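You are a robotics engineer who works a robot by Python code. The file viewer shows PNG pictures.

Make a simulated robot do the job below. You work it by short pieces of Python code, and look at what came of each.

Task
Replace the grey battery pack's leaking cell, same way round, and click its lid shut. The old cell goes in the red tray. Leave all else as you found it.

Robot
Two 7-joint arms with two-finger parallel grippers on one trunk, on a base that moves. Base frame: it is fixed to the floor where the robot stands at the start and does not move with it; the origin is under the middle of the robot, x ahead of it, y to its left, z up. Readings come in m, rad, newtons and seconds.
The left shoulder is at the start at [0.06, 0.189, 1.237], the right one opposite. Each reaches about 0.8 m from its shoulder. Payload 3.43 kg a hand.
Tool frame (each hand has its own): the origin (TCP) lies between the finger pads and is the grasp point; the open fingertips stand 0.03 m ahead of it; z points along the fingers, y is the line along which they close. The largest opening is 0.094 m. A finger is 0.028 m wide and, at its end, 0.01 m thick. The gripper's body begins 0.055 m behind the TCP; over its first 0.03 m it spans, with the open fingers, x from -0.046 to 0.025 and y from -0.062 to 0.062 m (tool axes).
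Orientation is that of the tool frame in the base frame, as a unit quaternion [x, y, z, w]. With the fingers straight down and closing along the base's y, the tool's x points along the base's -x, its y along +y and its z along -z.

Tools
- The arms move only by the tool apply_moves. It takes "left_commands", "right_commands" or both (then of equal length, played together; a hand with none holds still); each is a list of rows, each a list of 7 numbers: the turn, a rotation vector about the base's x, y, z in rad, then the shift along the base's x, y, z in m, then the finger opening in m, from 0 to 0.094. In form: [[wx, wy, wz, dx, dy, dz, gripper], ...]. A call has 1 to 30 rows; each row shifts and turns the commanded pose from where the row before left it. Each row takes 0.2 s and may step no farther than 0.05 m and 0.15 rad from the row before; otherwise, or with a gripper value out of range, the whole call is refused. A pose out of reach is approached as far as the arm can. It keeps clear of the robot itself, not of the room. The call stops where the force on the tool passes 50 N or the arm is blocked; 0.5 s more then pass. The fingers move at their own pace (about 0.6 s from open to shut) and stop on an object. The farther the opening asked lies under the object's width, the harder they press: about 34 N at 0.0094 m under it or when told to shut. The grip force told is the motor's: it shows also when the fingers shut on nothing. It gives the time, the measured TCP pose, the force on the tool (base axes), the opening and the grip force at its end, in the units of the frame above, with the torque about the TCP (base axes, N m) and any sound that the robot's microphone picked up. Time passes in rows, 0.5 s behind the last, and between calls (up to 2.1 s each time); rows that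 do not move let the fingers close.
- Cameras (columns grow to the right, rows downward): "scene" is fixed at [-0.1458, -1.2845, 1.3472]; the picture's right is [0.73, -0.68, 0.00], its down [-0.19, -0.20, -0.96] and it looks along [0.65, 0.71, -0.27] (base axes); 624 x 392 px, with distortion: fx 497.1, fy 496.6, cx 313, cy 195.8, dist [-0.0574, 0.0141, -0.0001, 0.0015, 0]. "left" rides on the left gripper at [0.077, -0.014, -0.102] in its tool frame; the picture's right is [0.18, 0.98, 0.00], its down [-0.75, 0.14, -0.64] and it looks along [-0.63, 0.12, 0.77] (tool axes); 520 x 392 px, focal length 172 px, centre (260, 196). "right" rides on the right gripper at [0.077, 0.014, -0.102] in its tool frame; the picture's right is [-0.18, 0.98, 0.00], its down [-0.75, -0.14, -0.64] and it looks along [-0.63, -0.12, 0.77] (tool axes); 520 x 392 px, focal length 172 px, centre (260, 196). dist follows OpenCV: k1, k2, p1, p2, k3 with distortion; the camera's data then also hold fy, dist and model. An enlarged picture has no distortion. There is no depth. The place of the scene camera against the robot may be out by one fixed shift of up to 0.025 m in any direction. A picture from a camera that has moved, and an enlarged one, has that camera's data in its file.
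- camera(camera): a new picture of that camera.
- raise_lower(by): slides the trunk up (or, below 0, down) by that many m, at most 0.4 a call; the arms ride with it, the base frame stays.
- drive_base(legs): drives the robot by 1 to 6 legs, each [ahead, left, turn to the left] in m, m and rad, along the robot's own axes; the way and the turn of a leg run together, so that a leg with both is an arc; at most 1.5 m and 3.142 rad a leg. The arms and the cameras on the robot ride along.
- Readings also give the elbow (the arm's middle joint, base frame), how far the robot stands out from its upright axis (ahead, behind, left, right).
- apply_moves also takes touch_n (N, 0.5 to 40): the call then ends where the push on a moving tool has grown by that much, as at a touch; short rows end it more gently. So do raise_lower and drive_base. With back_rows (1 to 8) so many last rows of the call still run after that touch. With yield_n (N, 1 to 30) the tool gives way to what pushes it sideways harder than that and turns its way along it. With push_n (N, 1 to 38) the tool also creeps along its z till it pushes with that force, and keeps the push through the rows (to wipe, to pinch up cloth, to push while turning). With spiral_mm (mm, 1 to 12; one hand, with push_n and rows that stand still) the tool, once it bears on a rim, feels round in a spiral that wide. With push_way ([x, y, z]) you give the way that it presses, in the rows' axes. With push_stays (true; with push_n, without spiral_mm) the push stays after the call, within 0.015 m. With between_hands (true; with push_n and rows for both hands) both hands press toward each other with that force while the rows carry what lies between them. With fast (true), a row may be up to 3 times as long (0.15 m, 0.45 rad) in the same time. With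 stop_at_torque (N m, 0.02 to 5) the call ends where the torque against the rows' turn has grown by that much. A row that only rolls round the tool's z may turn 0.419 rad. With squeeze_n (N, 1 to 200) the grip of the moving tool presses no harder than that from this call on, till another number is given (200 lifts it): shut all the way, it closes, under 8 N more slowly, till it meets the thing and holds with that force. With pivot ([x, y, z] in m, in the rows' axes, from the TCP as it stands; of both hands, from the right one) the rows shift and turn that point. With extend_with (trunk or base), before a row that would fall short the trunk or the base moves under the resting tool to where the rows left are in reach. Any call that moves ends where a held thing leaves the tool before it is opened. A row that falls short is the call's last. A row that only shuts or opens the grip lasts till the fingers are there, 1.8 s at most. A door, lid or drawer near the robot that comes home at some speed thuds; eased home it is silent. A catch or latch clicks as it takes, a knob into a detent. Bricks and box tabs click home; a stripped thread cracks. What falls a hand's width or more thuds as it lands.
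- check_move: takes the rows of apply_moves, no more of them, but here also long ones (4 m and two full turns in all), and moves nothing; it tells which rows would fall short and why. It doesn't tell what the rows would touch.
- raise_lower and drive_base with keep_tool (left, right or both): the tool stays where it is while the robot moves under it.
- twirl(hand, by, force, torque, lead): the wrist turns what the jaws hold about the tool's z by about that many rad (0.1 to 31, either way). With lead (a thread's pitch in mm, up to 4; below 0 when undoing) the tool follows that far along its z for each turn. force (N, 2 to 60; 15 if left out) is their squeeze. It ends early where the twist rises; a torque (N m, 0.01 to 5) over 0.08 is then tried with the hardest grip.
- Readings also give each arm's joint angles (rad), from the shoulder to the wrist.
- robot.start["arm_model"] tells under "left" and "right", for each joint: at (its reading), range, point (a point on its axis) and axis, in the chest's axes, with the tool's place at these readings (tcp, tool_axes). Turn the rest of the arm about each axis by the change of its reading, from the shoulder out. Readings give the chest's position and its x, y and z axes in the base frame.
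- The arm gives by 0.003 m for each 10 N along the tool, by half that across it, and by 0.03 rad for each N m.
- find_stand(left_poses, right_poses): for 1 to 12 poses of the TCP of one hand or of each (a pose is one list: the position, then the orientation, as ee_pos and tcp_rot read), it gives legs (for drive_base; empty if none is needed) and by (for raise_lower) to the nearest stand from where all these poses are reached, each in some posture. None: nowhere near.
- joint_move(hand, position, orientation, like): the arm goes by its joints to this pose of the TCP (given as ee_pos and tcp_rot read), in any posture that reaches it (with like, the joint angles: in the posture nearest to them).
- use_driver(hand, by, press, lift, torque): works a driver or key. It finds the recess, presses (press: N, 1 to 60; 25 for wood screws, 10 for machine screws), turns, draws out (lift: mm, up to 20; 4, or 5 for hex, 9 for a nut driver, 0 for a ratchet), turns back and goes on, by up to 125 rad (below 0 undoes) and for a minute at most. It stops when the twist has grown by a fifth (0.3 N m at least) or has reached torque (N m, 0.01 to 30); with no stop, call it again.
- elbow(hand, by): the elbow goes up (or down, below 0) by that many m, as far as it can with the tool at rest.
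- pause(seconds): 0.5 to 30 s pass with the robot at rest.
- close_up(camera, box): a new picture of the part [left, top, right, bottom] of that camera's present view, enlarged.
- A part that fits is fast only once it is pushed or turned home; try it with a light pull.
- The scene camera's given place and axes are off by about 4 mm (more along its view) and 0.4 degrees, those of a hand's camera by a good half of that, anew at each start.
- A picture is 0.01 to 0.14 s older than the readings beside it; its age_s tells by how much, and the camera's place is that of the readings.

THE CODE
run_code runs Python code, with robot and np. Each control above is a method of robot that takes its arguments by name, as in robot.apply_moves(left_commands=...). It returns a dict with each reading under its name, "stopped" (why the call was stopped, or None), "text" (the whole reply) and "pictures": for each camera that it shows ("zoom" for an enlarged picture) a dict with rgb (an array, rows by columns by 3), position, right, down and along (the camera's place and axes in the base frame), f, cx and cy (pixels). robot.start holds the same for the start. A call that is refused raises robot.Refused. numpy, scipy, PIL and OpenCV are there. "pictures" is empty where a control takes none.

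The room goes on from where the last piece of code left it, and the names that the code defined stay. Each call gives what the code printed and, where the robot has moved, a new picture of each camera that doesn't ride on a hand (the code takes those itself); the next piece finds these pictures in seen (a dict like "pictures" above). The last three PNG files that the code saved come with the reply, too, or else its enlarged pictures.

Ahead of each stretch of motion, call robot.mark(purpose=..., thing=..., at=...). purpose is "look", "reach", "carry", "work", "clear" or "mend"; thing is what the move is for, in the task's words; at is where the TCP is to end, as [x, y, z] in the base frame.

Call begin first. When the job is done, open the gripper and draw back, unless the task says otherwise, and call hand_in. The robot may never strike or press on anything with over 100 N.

Request:
begin()

```text
The code runs in /workdir/runs/start0.
time: 0.0
left_ee_pos: [0.3508, -0.0093, 0.9159]
left_tcp_rot: [0.0, 1.0, 0.001, -0.001]
left_contact_force: [0.6, -0.5, 0.7]
left_moment: [-0.01, -0.01, -0.03]
left_width: 0.094
left_gripper_force: 0.1
left_joint angles: [-0.599, 0.682, 0.55, 1.707, 0.0, 0.201, 0.597]
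left_elbow: [0.2749, 0.0421, 1.3816]
right_ee_pos: [0.2915, -0.3728, 0.9564]
right_tcp_rot: [0.0, 1.0, 0.001, 0.0]
right_contact_force: [-0.1, -0.8, -0.4]
right_moment: [0.02, -0.03, -0.02]
right_width: 0.0939
right_gripper_force: 0.1
right_joint angles: [0.672, 0.398, 0.703, 1.888, 0.0, 0.15, -0.672]
right_elbow: [0.2299, -0.3249, 1.423]
trunk travel left (down, up): [-0.809, 0.181]
robot x, y, heading: [-0.0, -0.0003, 0.001]
stands out: [0.402, 0.265, 0.278, 0.435]
chest position: [0.0018, -0.0023, 1.2375]
chest axes: [[1.0, 0.0, -0.0013], [0.0, 1.0, 0.0013], [0.0013, -0.0013, 1.0]]
at 0 s; pictures: scene
```

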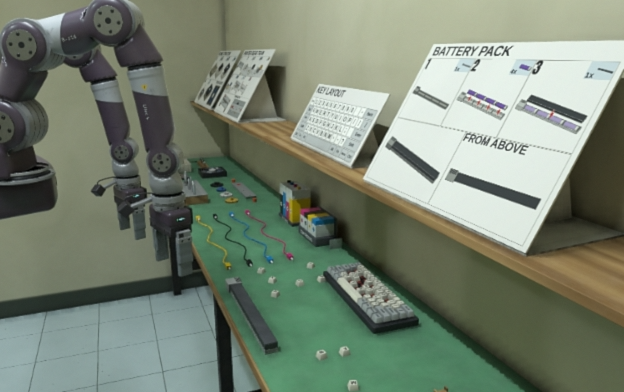

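```python
from PIL import Image
import cv2
def save(p,name,scale=1):
    im=Image.fromarray(p['rgb'])
    if scale!=1: im=im.resize((int(im.width*scale),int(im.height*scale)),Image.LANCZOS)
    im.save(name)
print(robot.start.keys())
r=robot.close_up(camera='scene',box=[360,30,624,260]); save(r['pictures']['zoom'],'a.png'); print(r['text']); print({k:v for k,v in r['pictures']['zoom'].items() if k!='rgb'})
r=robot.close_up(camera='scene',box=[190,255,350,365]); save(r['pictures']['zoom'],'b.png')
r=robot.close_up(camera='scene',box=[170,140,350,260]); save(r['pictures']['zoom'],'c.png')
```

```text
dict_keys(['stopped', 'text', 'time', 'left_ee_pos', 'left_tcp_rot', 'left_contact_force', 'left_moment', 'left_width', 'left_gripper_force', 'left_joint angles', 'left_elbow', 'right_ee_pos', 'right_tcp_rot', 'right_contact_force', 'right_moment', 'right_width', 'right_gripper_force', 'right_joint angles', 'right_elbow', 'trunk travel left (down, up)', 'robot x, y, heading', 'stands out', 'chest position', 'chest axes', 'pictures', 'arm_model'])
1.65 times; it has an f, cx and cy of its own
{'position': array([-0.1458, -1.2845,  1.3472]), 'right': array([ 0.7347, -0.6784,  0.    ]), 'down': array([-0.1863, -0.2018, -0.9615]), 'along': array([ 0.6523,  0.7064, -0.2747]), 'f': 819.2, 'cx': 82.7, 'cy': 280.2, 'age_s': 0.104}
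at 0 s; pictures: a.png, b.png, c.png
```

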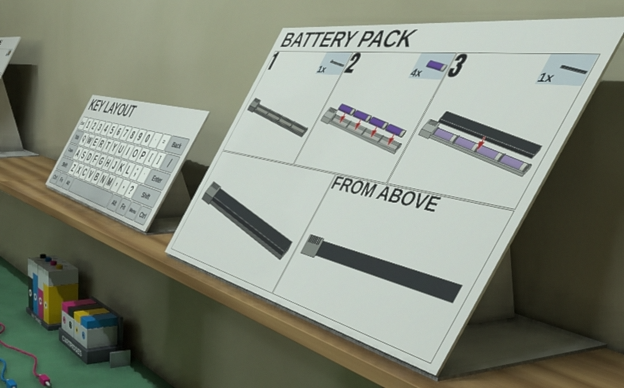

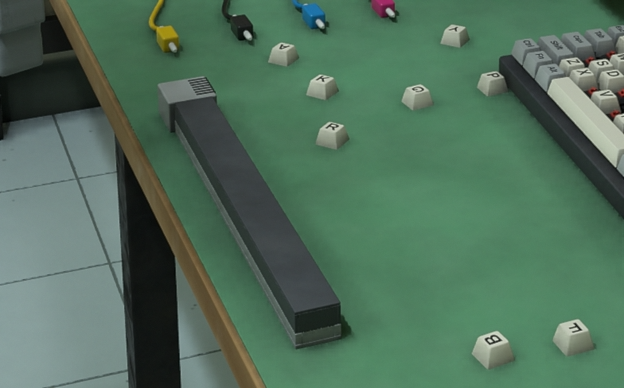

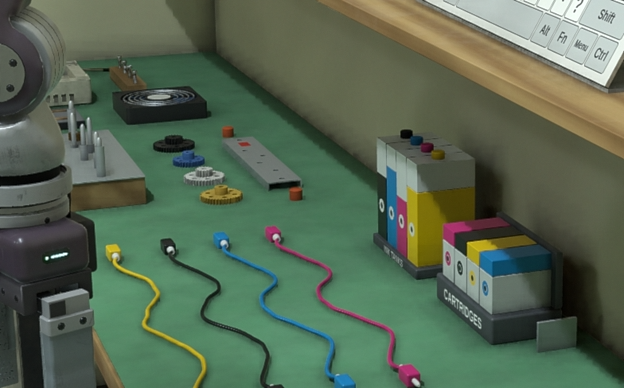

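```python
r=robot.camera(camera='left'); pl=r['pictures']['left']; save(pl,'a.png',2); print({k:v for k,v in pl.items() if k!='rgb'})
r=robot.camera(camera='right'); pr=r['pictures']['right'];save(pr,'b.png',2); print({k:v for k,v in pr.items() if k!='rgb'})
r=robot.camera(camera='scene'); ps=r['pictures']['scene'];save(ps,'c.png',2); print({k:v for k,v in ps.items() if k!='rgb'})
print(robot.start['arm_model'])
```

```text
{'position': array([ 0.2747, -0.0241,  1.019 ]), 'right': array([-1.835e-01,  9.830e-01,  2.000e-04]), 'down': array([0.754 , 0.1406, 0.6416]), 'along': array([ 0.6307,  0.1178, -0.7671]), 'f': 172.2, 'cx': 260.0, 'cy': 196.0, 'age_s': 0.044}
{'position': array([ 0.215 , -0.3606,  1.0587]), 'right': array([1.854e-01, 9.826e-01, 2.000e-04]), 'down': array([ 0.7538, -0.1423,  0.6415]), 'along': array([ 0.6304, -0.1188, -0.7672]), 'f': 172.2, 'cx': 260.0, 'cy': 196.0, 'age_s': 0.022}
{'position': array([-0.1458, -1.2845,  1.3472]), 'right': array([ 0.7347, -0.6784,  0.    ]), 'down': array([-0.1863, -0.2018, -0.9615]), 'along': array([ 0.6523,  0.7064, -0.2747]), 'f': 497.1, 'cx': 313.0, 'cy': 195.8, 'fy': 496.6, 'dist': array([-0.0574,  0.0141, -0.0001,  0.0015,  0.    ]), 'model': 'radial', 'age_s': 0.104}
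{'left': {'at': [-0.5983, 0.68295, 0.54978, 1.70693, 0.00052, 0.20141, 0.59778], 'range': [[-2.25147, 2.25147], [-0.31416, 2.70526], [-0.45379, 1.65806], [0.03491, 2.56563], [-2.86234, 2.86234], [-2.00713, 0.95993], [-3.00197, 3.00197]], 'point': [[0.0585, 0.1903, -0.0998], [0.0584, 0.1905, 0.0002], [0.141, 0.1342, 0.1236], [0.2742, 0.0434, 0.1438], [0.3168, 0.0143, 0.066], [0.3475, -0.0067, -0.1141], [0.3476, -0.0068, -0.1841]], 'axis': [[-0.0013, 0.0013, 1.0], [0.5633, 0.8263, -0.0003], [0.5633, 0.8263, -0.0003], [0.5633, 0.8263, -0.0003], [-0.167, 0.1143, 0.9793], [0.5628, 0.8266, -0.0005], [-0.0017, 0.0017, 1.0]], 'slides': [False, False, False, False, False, False, False], 'tcp': [0.3478, -0.007, -0.3191], 'tool_axes': [[-1.0, 0.0001, -0.0017], [0.0001, 1.0, -0.0017], [0.0017, -0.0017, -1.0]]}, 'right': {'at': [0.6716, 0.39863, 0.70354, 1.88862, -0.00035, 0.1501, -0.67143], 'range': [[-2.25147, 2.25147], [-0.31416, 2.70526], [-0.45379, 1.65806], [0.03491, 2.56563], [-2.86234, 2.86234], [-2.00713, 0.95993], [-3.00197, 3.00197]], 'point': [[0.0585, -0.1873, -0.0993], [0.0584, -0.1872, 0.0007], [0.1064, -0.2254, 0.1472], [0.2295, -0.3232, 0.1882], [0.2666, -0.3527, 0.1079], [0.2885, -0.3701, -0.0739], [0.2886, -0.3703, -0.1439]], 'axis': [[0.0013, -0.0013, -1.0], [0.6223, 0.7828, -0.0002], [0.6223, 0.7828, -0.0002], [0.6223, 0.7828, -0.0002], [0.1189, -0.0948, -0.9884], [0.622, 0.783, -0.0003], [0.0018, -0.0017, -1.0]], 'slides': [False, False, False, False, False, False, False], 'tcp': [0.2888, -0.3705, -0.2789], 'tool_axes': [[-1.0, -0.0001, -0.0018], [-0.0001, 1.0, -0.0017], [0.0018, -0.0017, -1.0]]}}
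at 0 s; pictures: a.png, b.png, c.png
```

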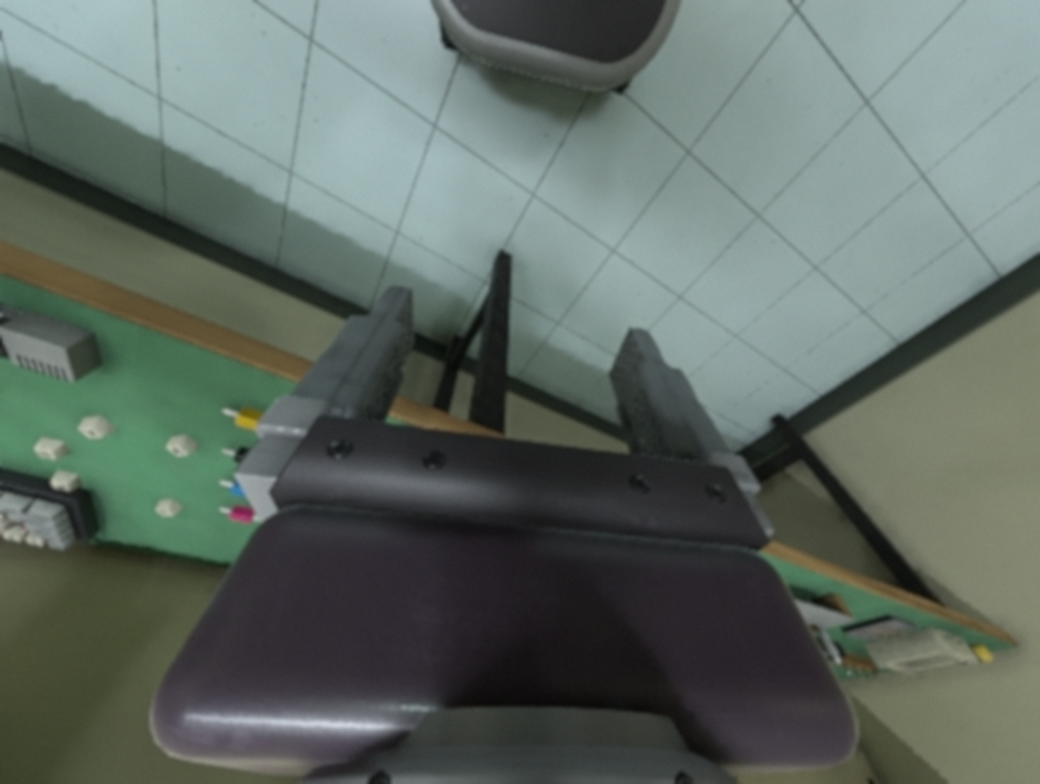

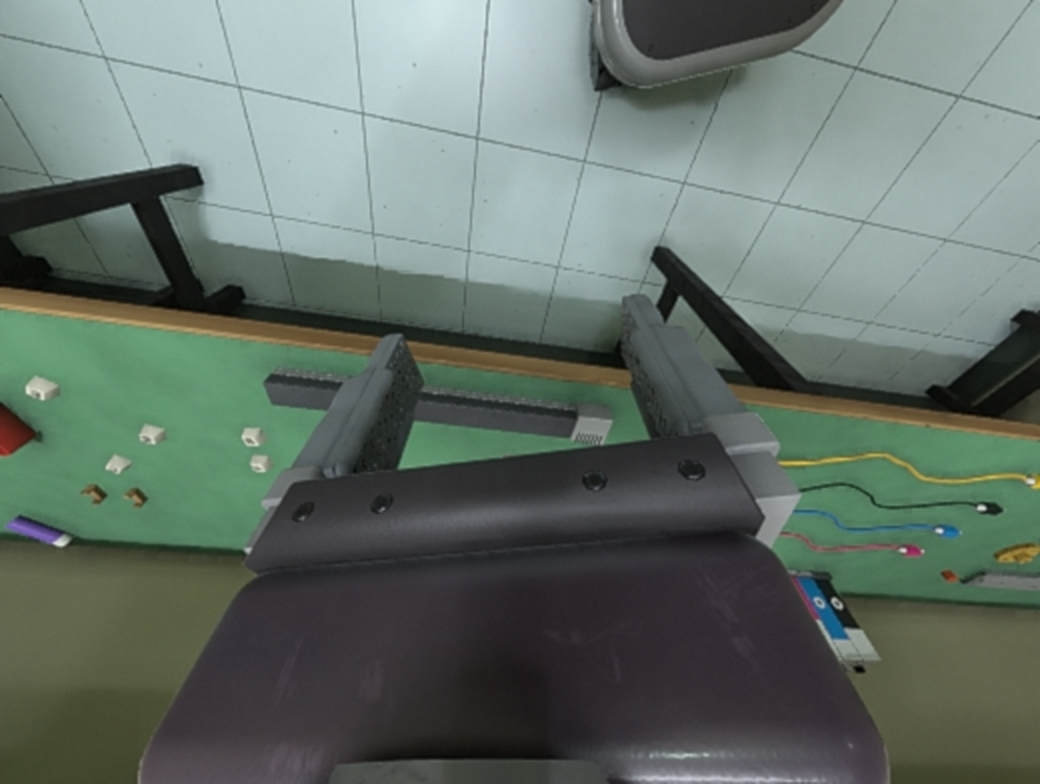

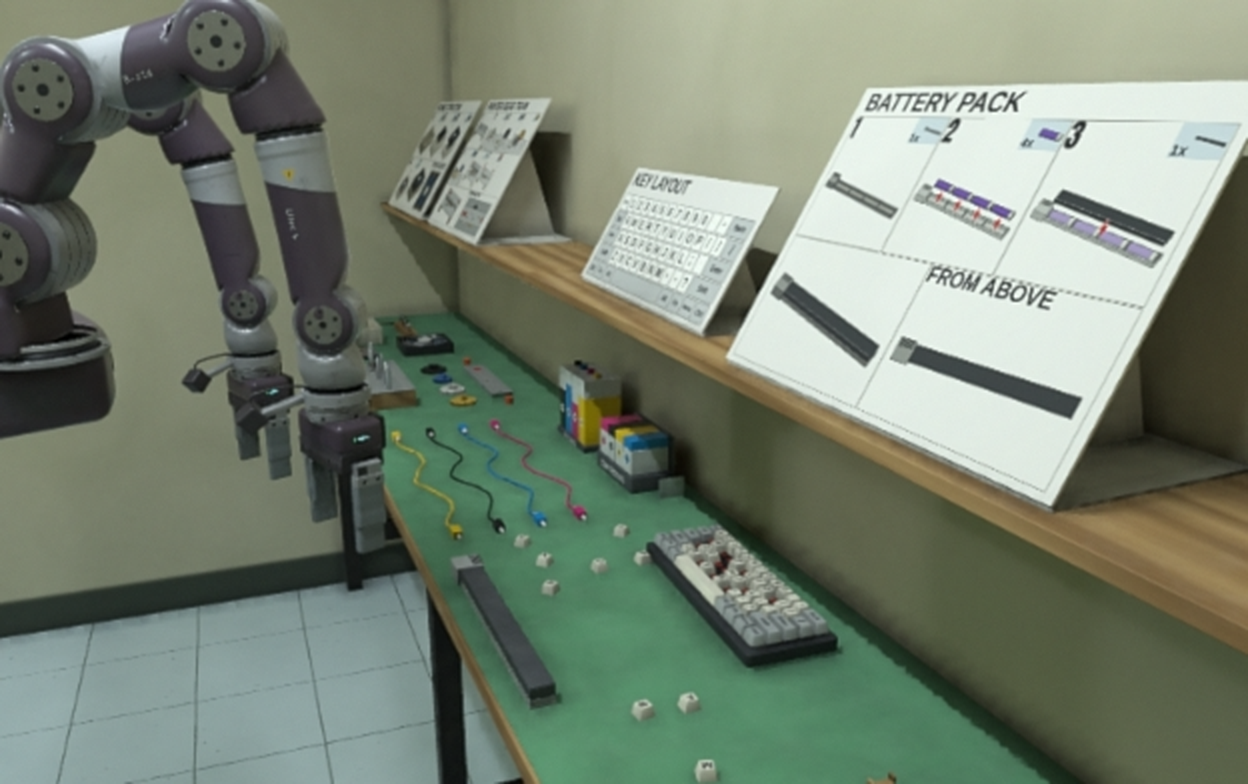

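```python
def zoom(cam,box,name=None,scale=1):
    r=robot.close_up(camera=cam,box=box); p=r['pictures']['zoom']
    if name: save(p,name,scale)
    return p
z1=zoom('right',[0,170,140,290],'a.png',2)
z2=zoom('right',[120,150,330,260],'b.png',2)
z3=zoom('scene',[410,50,620,140],'c.png',2)
for z in (z1,z2,z3): print(z['rgb'].shape,{k:v for k,v in z.items() if k!='rgb'})
```

```text
(392, 520, 3) {'position': array([ 0.215 , -0.3606,  1.0587]), 'right': array([1.854e-01, 9.826e-01, 2.000e-04]), 'down': array([ 0.7538, -0.1423,  0.6415]), 'along': array([ 0.6304, -0.1188, -0.7672]), 'f': 562.5, 'cx': 849.3, 'cy': 84.9, 'age_s': 0.022}
(392, 520, 3) {'position': array([ 0.215 , -0.3606,  1.0587]), 'right': array([1.854e-01, 9.826e-01, 2.000e-04]), 'down': array([ 0.7538, -0.1423,  0.6415]), 'along': array([ 0.6304, -0.1188, -0.7672]), 'f': 426.4, 'cx': 346.7, 'cy': 173.7, 'age_s': 0.022}
(388, 624, 3) {'position': array([-0.1458, -1.2845,  1.3472]), 'right': array([ 0.7347, -0.6784,  0.    ]), 'down': array([-0.1863, -0.2018, -0.9615]), 'along': array([ 0.6523,  0.7064, -0.2747]), 'f': 1432.1, 'cx': -280.1, 'cy': 489.8, 'age_s': 0.104}
at 0 s; pictures: a.png, b.png, c.png
```

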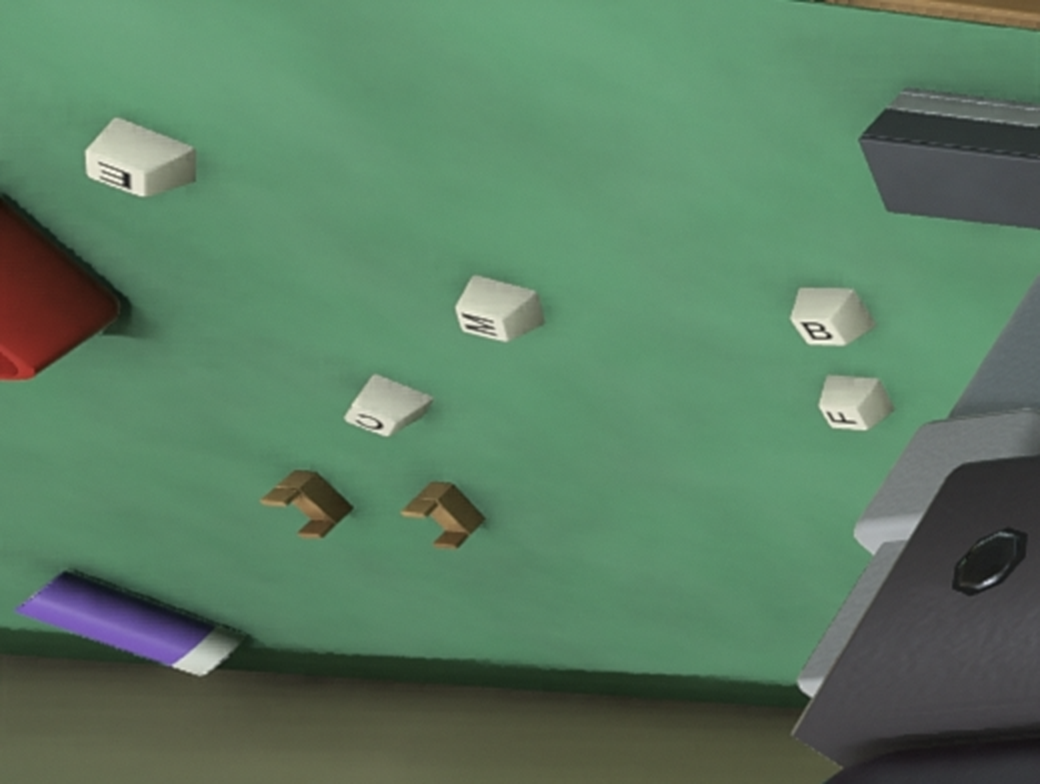

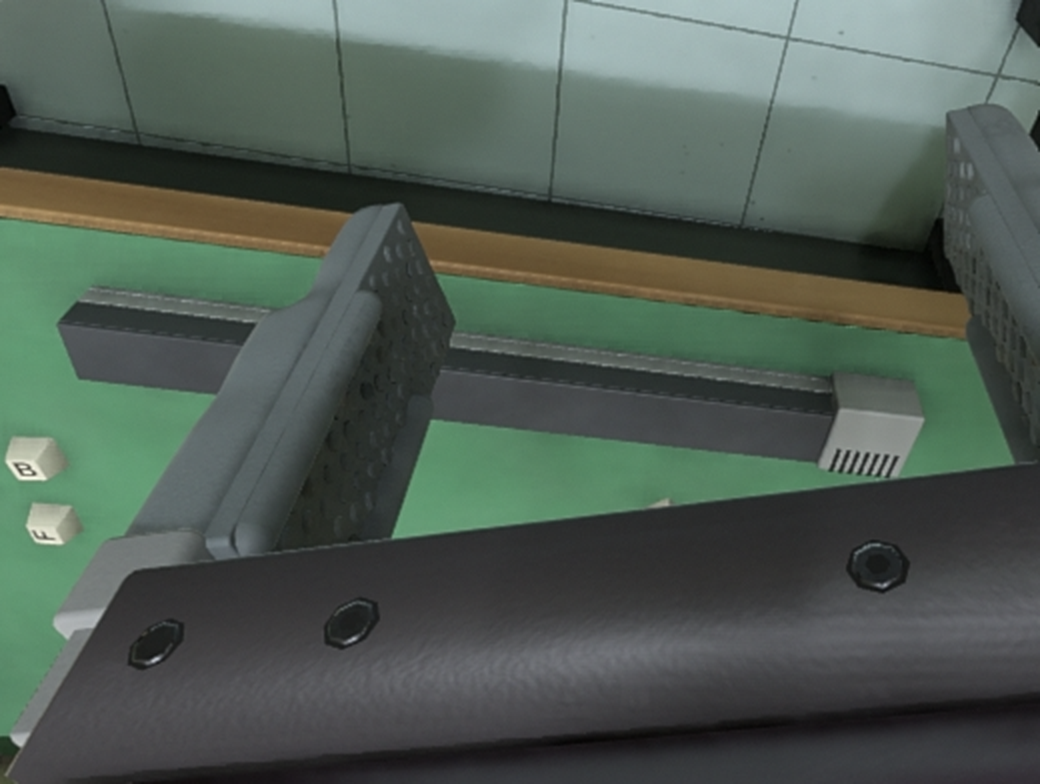

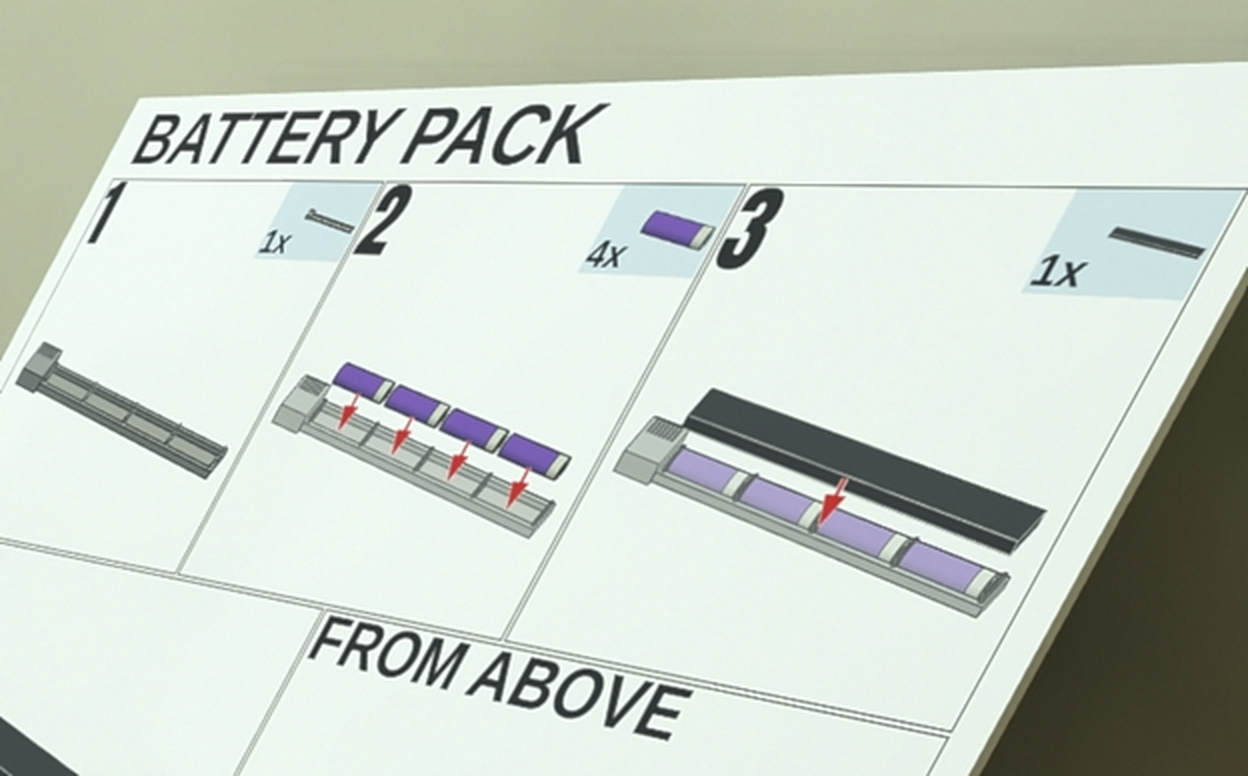

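```python
s1=zoom('scene',[215,265,275,305],'a.png',2)
s2=zoom('scene',[240,320,300,360],'b.png',2)
s3=zoom('scene',[380,125,550,220],'c.png',2)
for z in (s1,s2,s3): print(z['rgb'].shape,{k:v for k,v in z.items() if k in('f','cx','cy')})
```

```text
(388, 624, 3) {'f': 4760.9, 'cx': 966.7, 'cy': -664.5}
(388, 624, 3) {'f': 4721.9, 'cx': 723.8, 'cy': -1185.2}
(388, 624, 3) {'f': 1796.2, 'cx': -242.3, 'cy': 279.3}
at 0 s; pictures: a.png, b.png, c.png
```

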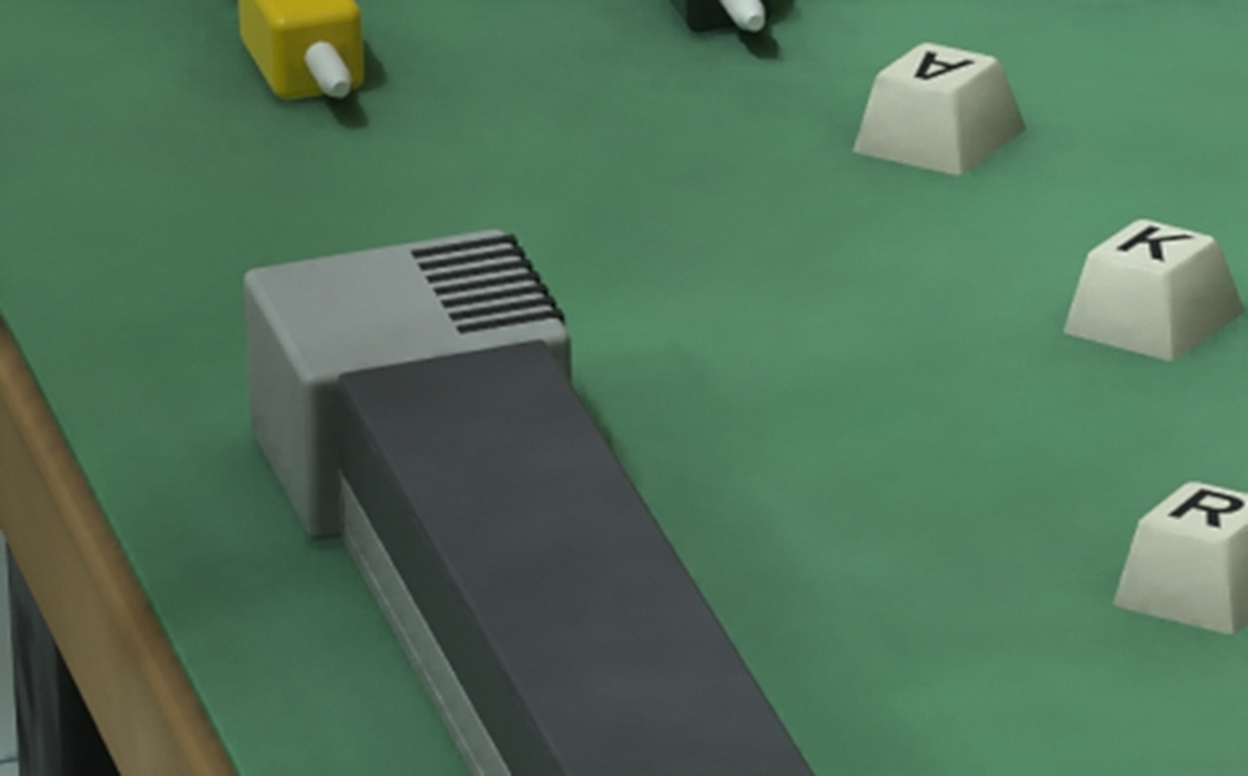

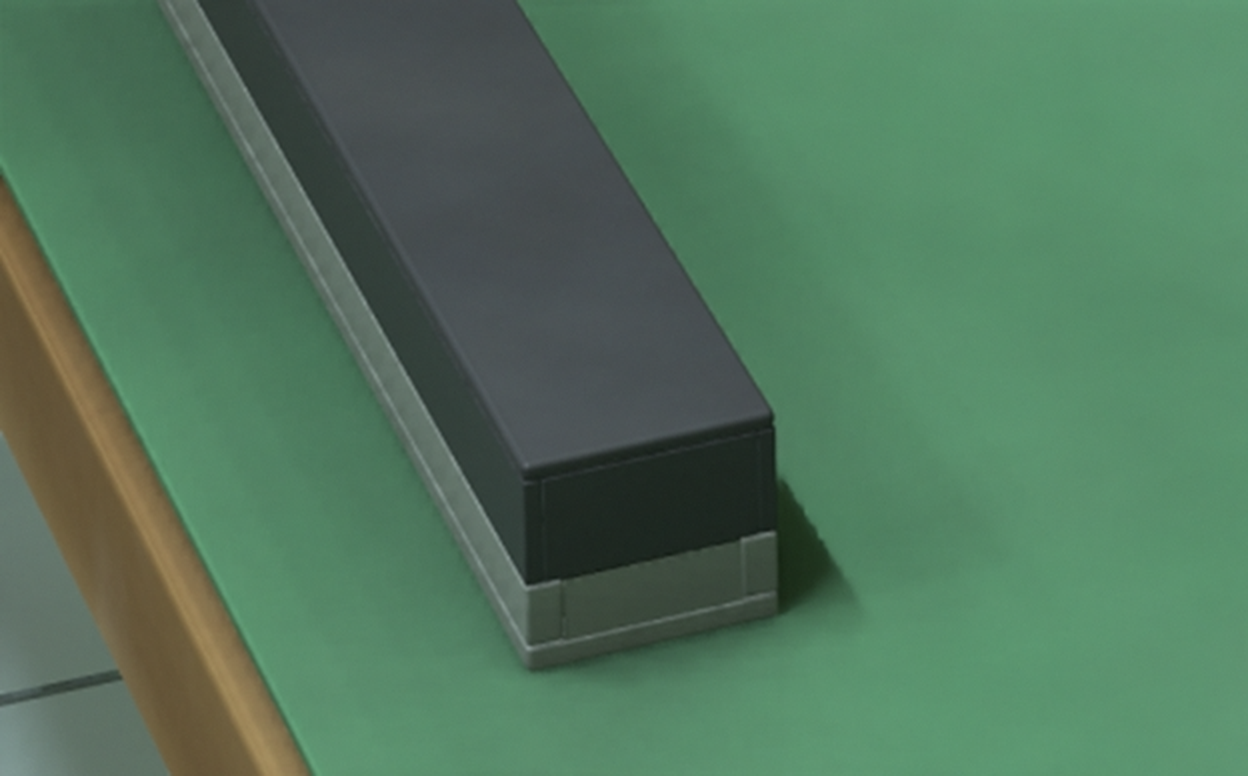

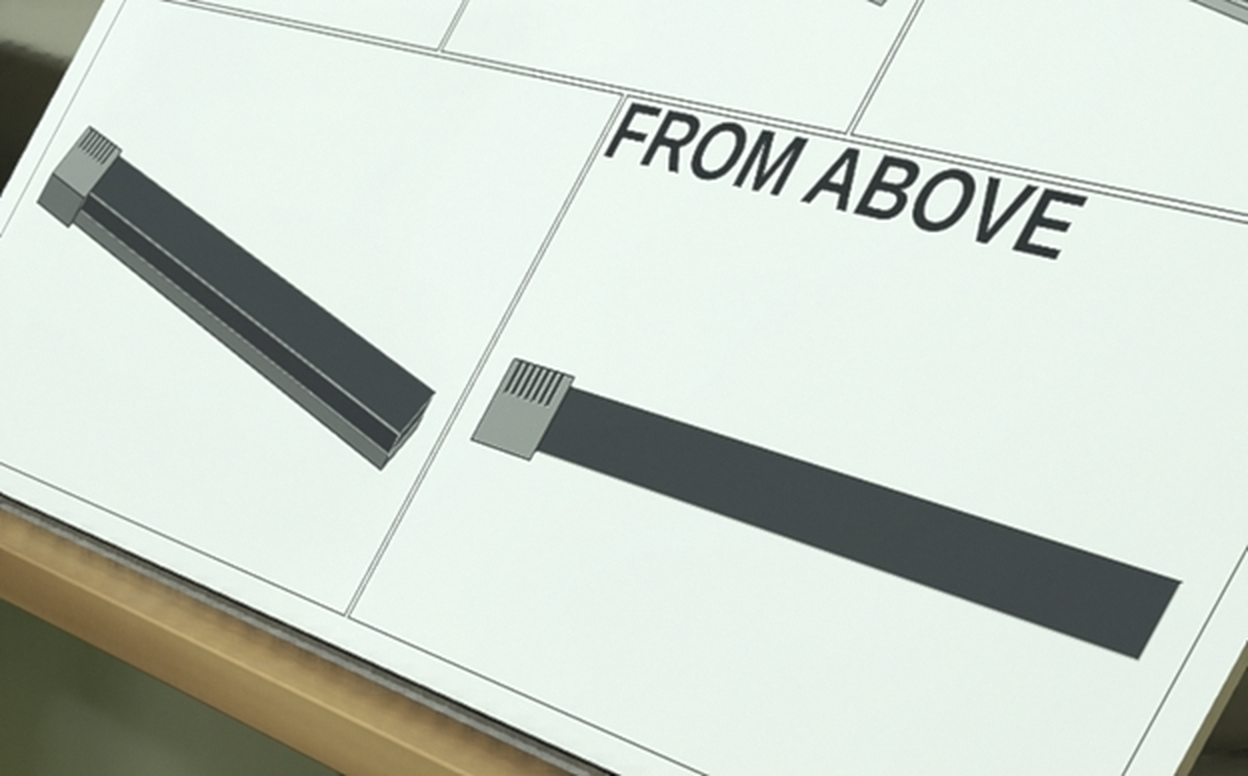

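```python
l1=zoom('left',[0,140,110,260],'a.png',2)
r1=zoom('right',[260,180,330,235],'b.png',2)
r2=zoom('right',[105,170,195,245],'c.png',2)
for z in (l1,r1,r2): print(z['rgb'].shape,{k:v for k,v in z.items() if k in('f','cx','cy')})
```

```text
(392, 520, 3) {'f': 562.5, 'cx': 849.3, 'cy': 182.9}
(392, 520, 3) {'f': 1227.3, 'cx': 10.5, 'cy': 114.0}
(392, 520, 3) {'f': 900.0, 'cx': 834.9, 'cy': 135.9}
at 0 s; pictures: a.png, b.png, c.png
```

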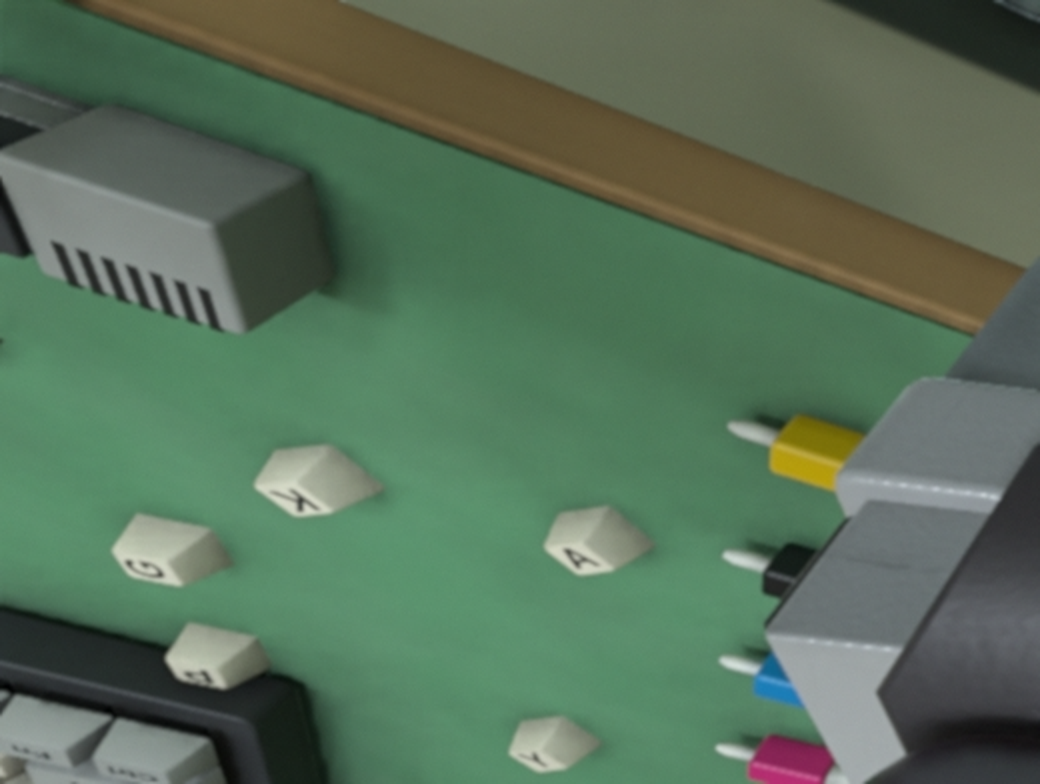

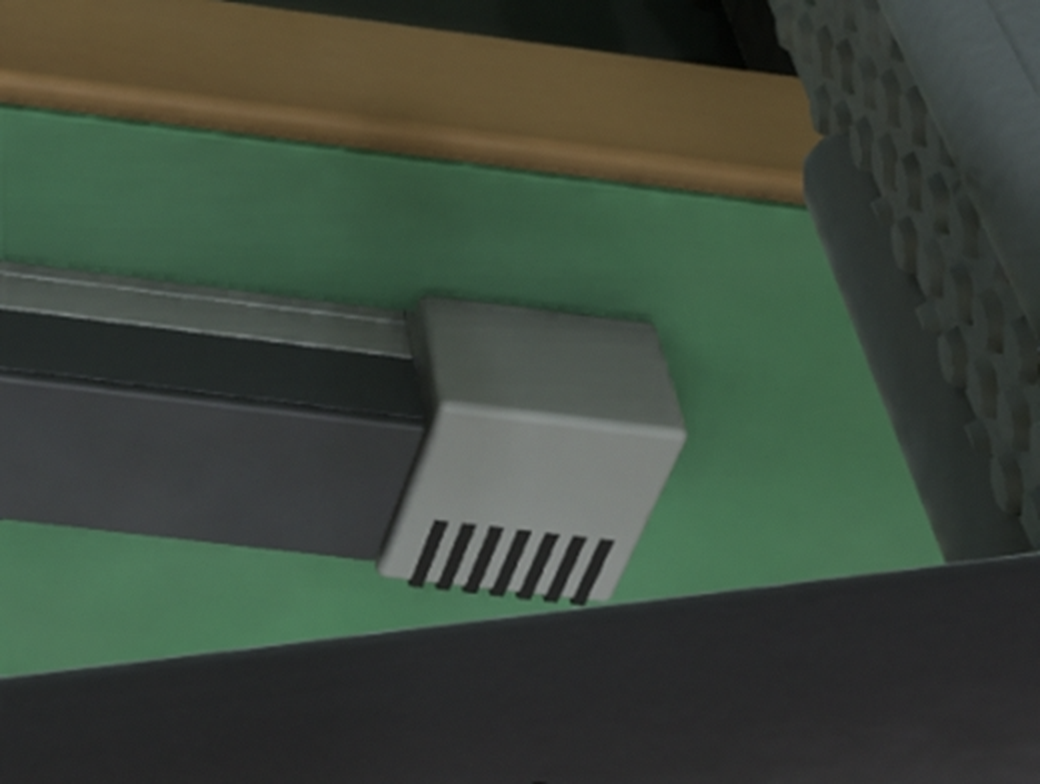

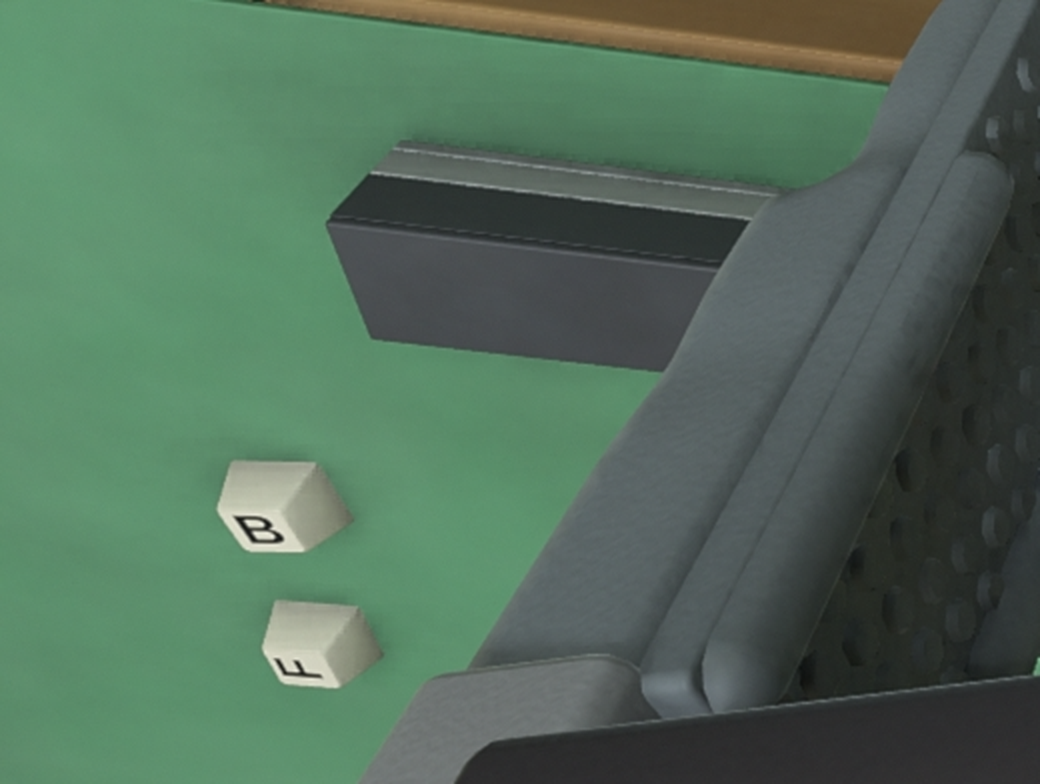

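```python
def ray(p,u,v,s=2):
    u=(u+0.5)/s-0.5; v=(v+0.5)/s-0.5
    d=np.array(p['along'])+np.array(p['right'])*(u-p['cx'])/p['f']+np.array(p['down'])*(v-p['cy'])/p['f']
    return np.array(p['position']),d/np.linalg.norm(d)
def tri(*rays):
    A=np.zeros((3,3));b=np.zeros(3)
    for o,d in rays:
        M=np.eye(3)-np.outer(d,d);A+=M;b+=M@o
    x=np.linalg.solve(A,b)
    return x,[round(float(np.linalg.norm(np.cross(x-o,d))),4) for o,d in rays]
def onz(p,u,v,z,s=2):
    o,d=ray(p,u,v,s); return o+d*(z-o[2])/d[2]
def proj(p,X,s=2):
    d=np.array(X)-p['position']; zz=d@p['along']
    return np.array([((d@p['right'])/zz*p['f']+p['cx']+0.5)*s-0.5,((d@p['down'])/zz*p['f']+p['cy']+0.5)*s-0.5])
np.set_printoptions(precision=4,suppress=True)
pts={'top near-left':((214,226),(686,432),(245,273)),
'top far-left':((245,333),(609,603),(503,229)),
'top near-right':((-3,152),(440,404),(308,383)),
'top far-right':((44,274),(379,573),(571,335)),
'bot near-left':((309,172),(654,322),(252,430)),
'bot near-right':((107,103),(425,296),(311,540))}
for k,(a,b,c) in pts.items():
    print(k,tri(ray(l1,*a),ray(r1,*b)),tri(ray(r1,*b),ray(s1,*c)),tri(ray(l1,*a),ray(s1,*c)))
for k,(b,c) in {'lid top near':((327,222),(524,470)),'lid top far':((371,339),(774,413)),'bot near':((402,141),(530,670)),'seam near':((371,173),(527,584))}.items():
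    print(k,tri(ray(r2,*b),ray(s2,*c)))
```

```text
top near-left (array([ 0.4652, -0.3146,  0.8151]), [0.0023, 0.0023]) (array([ 0.4579, -0.3154,  0.8176]), [0.0055, 0.0055]) (array([ 0.4591, -0.311 ,  0.8135]), [0.0033, 0.0033])
top far-left (array([ 0.4974, -0.3264,  0.8157]), [0.0028, 0.0028]) (array([ 0.4894, -0.3272,  0.8184]), [0.0059, 0.0059]) (array([ 0.4908, -0.3226,  0.8137]), [0.0032, 0.0032])
top near-right (array([ 0.4535, -0.3475,  0.8148]), [0.0025, 0.0025]) (array([ 0.4464, -0.3477,  0.8176]), [0.0056, 0.0056]) (array([ 0.4474, -0.3433,  0.8134]), [0.0031, 0.0031])
top far-right (array([ 0.4857, -0.359 ,  0.8157]), [0.0021, 0.0021]) (array([ 0.4779, -0.359 ,  0.818 ]), [0.0056, 0.0056]) (array([ 0.4794, -0.3548,  0.814 ]), [0.0035, 0.0035])
bot near-left (array([ 0.4647, -0.3146,  0.7931]), [0.0023, 0.0023]) (array([ 0.4582, -0.3152,  0.7951]), [0.0056, 0.0056]) (array([ 0.4588, -0.3114,  0.7915]), [0.0033, 0.0033])
bot near-right (array([ 0.4527, -0.3468,  0.7939]), [0.0023, 0.0023]) (array([ 0.4466, -0.3468,  0.7955]), [0.0058, 0.0058]) (array([ 0.4468, -0.3435,  0.7921]), [0.0035, 0.0035])
lid top near (array([ 0.3522, -0.6147,  0.8196]), [0.0054, 0.0054])
lid top far (array([ 0.3767, -0.6237,  0.82  ]), [0.0055, 0.0055])
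bot near (array([ 0.3522, -0.6148,  0.7966]), [0.0053, 0.0053])
seam near (array([ 0.3521, -0.6147,  0.8064]), [0.0052, 0.0052])
at 0 s; pictures: none, as the robot has not moved
```

```python
ZB=0.793
for k,(u,v,z) in {'cell L':(45,590,0.802),'cell R':(225,652,0.802),'tray corner':(122,305,ZB),'cradle1':(320,500,ZB+.004),'cradle2':(460,510,ZB+.004),'E':(150,155,ZB+.004),'M':(505,305,ZB+.004),'U':(395,400,ZB+.004),'B':(835,315,ZB+.004),'F':(858,400,ZB+.004),'back1':(0,655,ZB),'back2':(800,708,ZB),'edge':(830,3,ZB),'edge2':(1039,28,ZB)}.items():
    print(k,onz(z1,u,v,z))
for u,v in [(0,307),(380,353),(620,385),(1039,438)]: print('edge',onz(pr,u,v,ZB))
for u,v in [(0,538),(240,553),(900,600),(1039,607)]: print('back',onz(pr,u,v,ZB))
sF=zoom('scene',[0,0,624,392],'a.png',2); print(sF['f'],sF['cx'],sF['cy'])
s4=zoom('scene',[400,300,560,392],'b.png',2)
```

```text
cell L [ 0.5256 -1.1463  0.802 ]
cell R [ 0.585  -1.1249  0.802 ]
tray corner [ 0.3922 -0.9428  0.793 ]
cradle1 [ 0.4968 -0.9771  0.797 ]
cradle2 [ 0.5132 -0.9281  0.797 ]
E [ 0.338  -0.8562  0.797 ]
M [ 0.4135 -0.8073  0.797 ]
U [ 0.4491 -0.8897  0.797 ]
B [ 0.4385 -0.7014  0.797 ]
F [ 0.4805 -0.7235  0.797 ]
back1 [ 0.5803 -1.2609  0.793 ]
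back2 [ 0.7008 -0.9212  0.793 ]
edge [ 0.3305 -0.6244  0.793 ]
edge2 [ 0.3485 -0.5727  0.793 ]
edge [ 0.2618 -0.8103  0.793 ]
edge [ 0.363  -0.5196  0.793 ]
edge [ 0.4421 -0.3034  0.793 ]
edge [0.6081 0.162  0.793 ]
back [ 0.5728 -1.2511  0.793 ]
back [ 0.6862 -0.9196  0.793 ]
back [1.1151 0.2527 0.793 ]
back [1.2124 0.5593 0.793 ]
476.9 314.0 193.9
at 0 s; pictures: a.png, b.png
```

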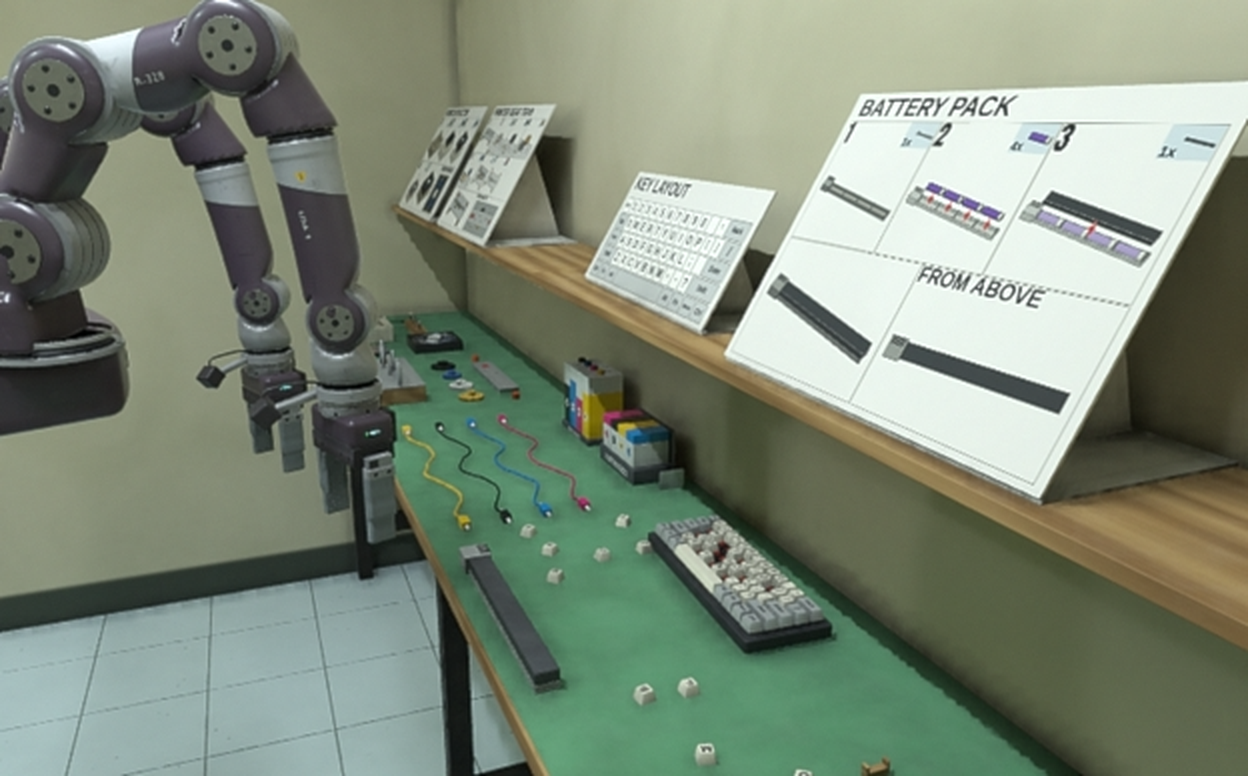

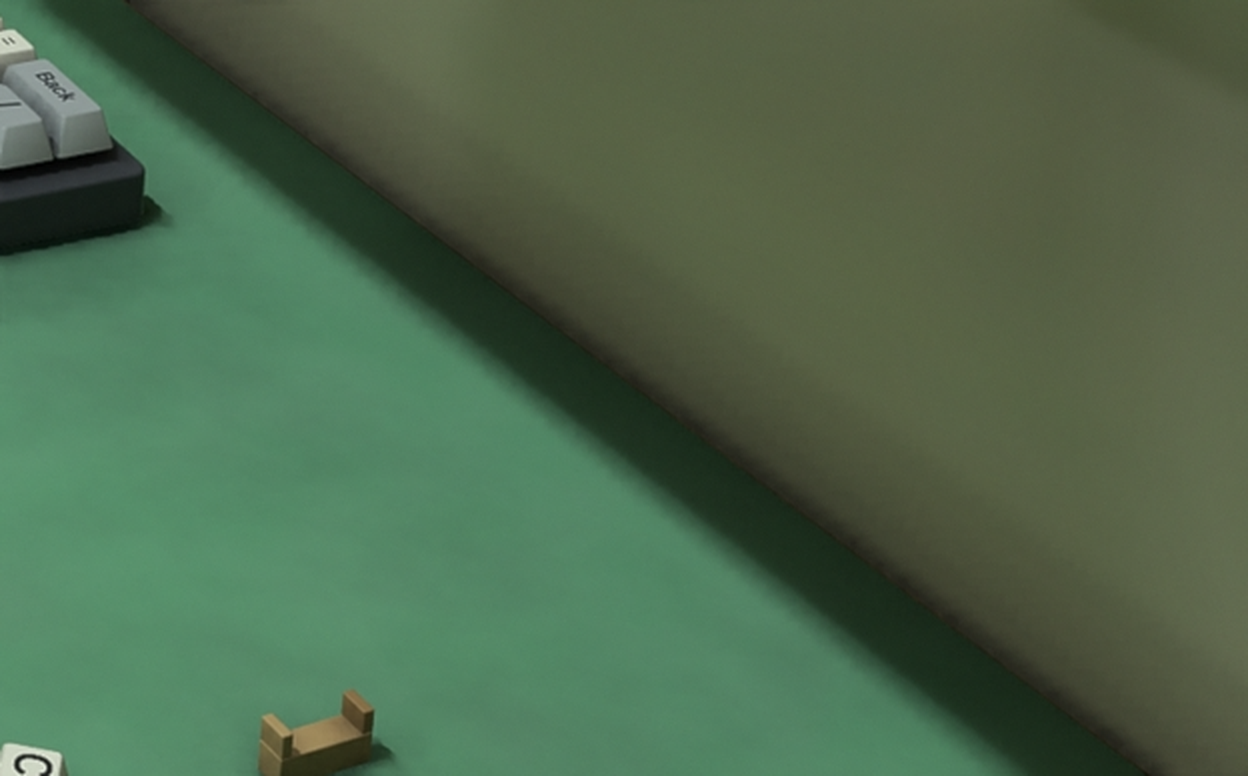

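```python
th=np.arctan2(0.6081-0.2618,0.162+0.8103); print(np.degrees(th))
N=np.array([np.cos(th),-np.sin(th),0]); T=np.array([np.sin(th),np.cos(th),0]); Z=np.array([0,0,1.])
def B(p): return np.array([p@N,p@T,p[2]])
def W(n,t,z): return n*N+t*T+z*Z
def onn(p,u,v,n,s=2):
    o,d=ray(p,u,v,s); return o+d*(n-o@N)/(d@N)
print('wall foot',B(onz(s4,130,0,ZB)),B(onz(s4,1150,775,ZB)),B(onz(sF,470,313,ZB)))
print('bench edge',B(onz(s2,0,160,ZB)),B(onz(s2,315,775,ZB)),B(onz(s1,0,312,ZB)))
for n in (0.96,0.97,0.98):
    a=B(onn(sF,1247,456,n)); b=B(onn(sF,590,247,n)); print('shelf back',a,b)
    print(' front',B(onz(sF,1247,608,a[2])),B(onz(sF,395,206,a[2])),B(onz(sF,725,366,a[2])))
s5=zoom('scene',[480,180,624,330],'a.png',2)
s6=zoom('scene',[180,40,330,170],'b.png',2)
r3=zoom('right',[0,230,130,392],'c.png',2)
```

```text
19.60415978694058
wall foot [ 0.9396 -0.3756  0.793 ] [ 0.9365 -0.7678  0.793 ] [0.9436 1.4438 0.793 ]
bench edge [ 0.5097 -0.346   0.793 ] [ 0.509  -0.4696  0.793 ] [ 0.5102 -0.1005  0.793 ]
shelf back [ 0.96   -0.837   1.1107] [0.96   0.4945 1.0999]
 front [ 0.746  -0.9865  1.1107] [0.7434 1.4168 1.1107] [ 0.7372 -0.4614  1.1107]
shelf back [ 0.97   -0.8307  1.1071] [0.97   0.5208 1.0961]
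 front [ 0.7528 -0.9824  1.1071] [0.7502 1.457  1.1071] [ 0.7439 -0.4494  1.1071]
shelf back [ 0.98   -0.8243  1.1036] [0.98   0.5471 1.0924]
 front [ 0.7596 -0.9783  1.1036] [0.7569 1.4971 1.1036] [ 0.7505 -0.4375  1.1036]
at 0 s; pictures: a.png, b.png, c.png
```

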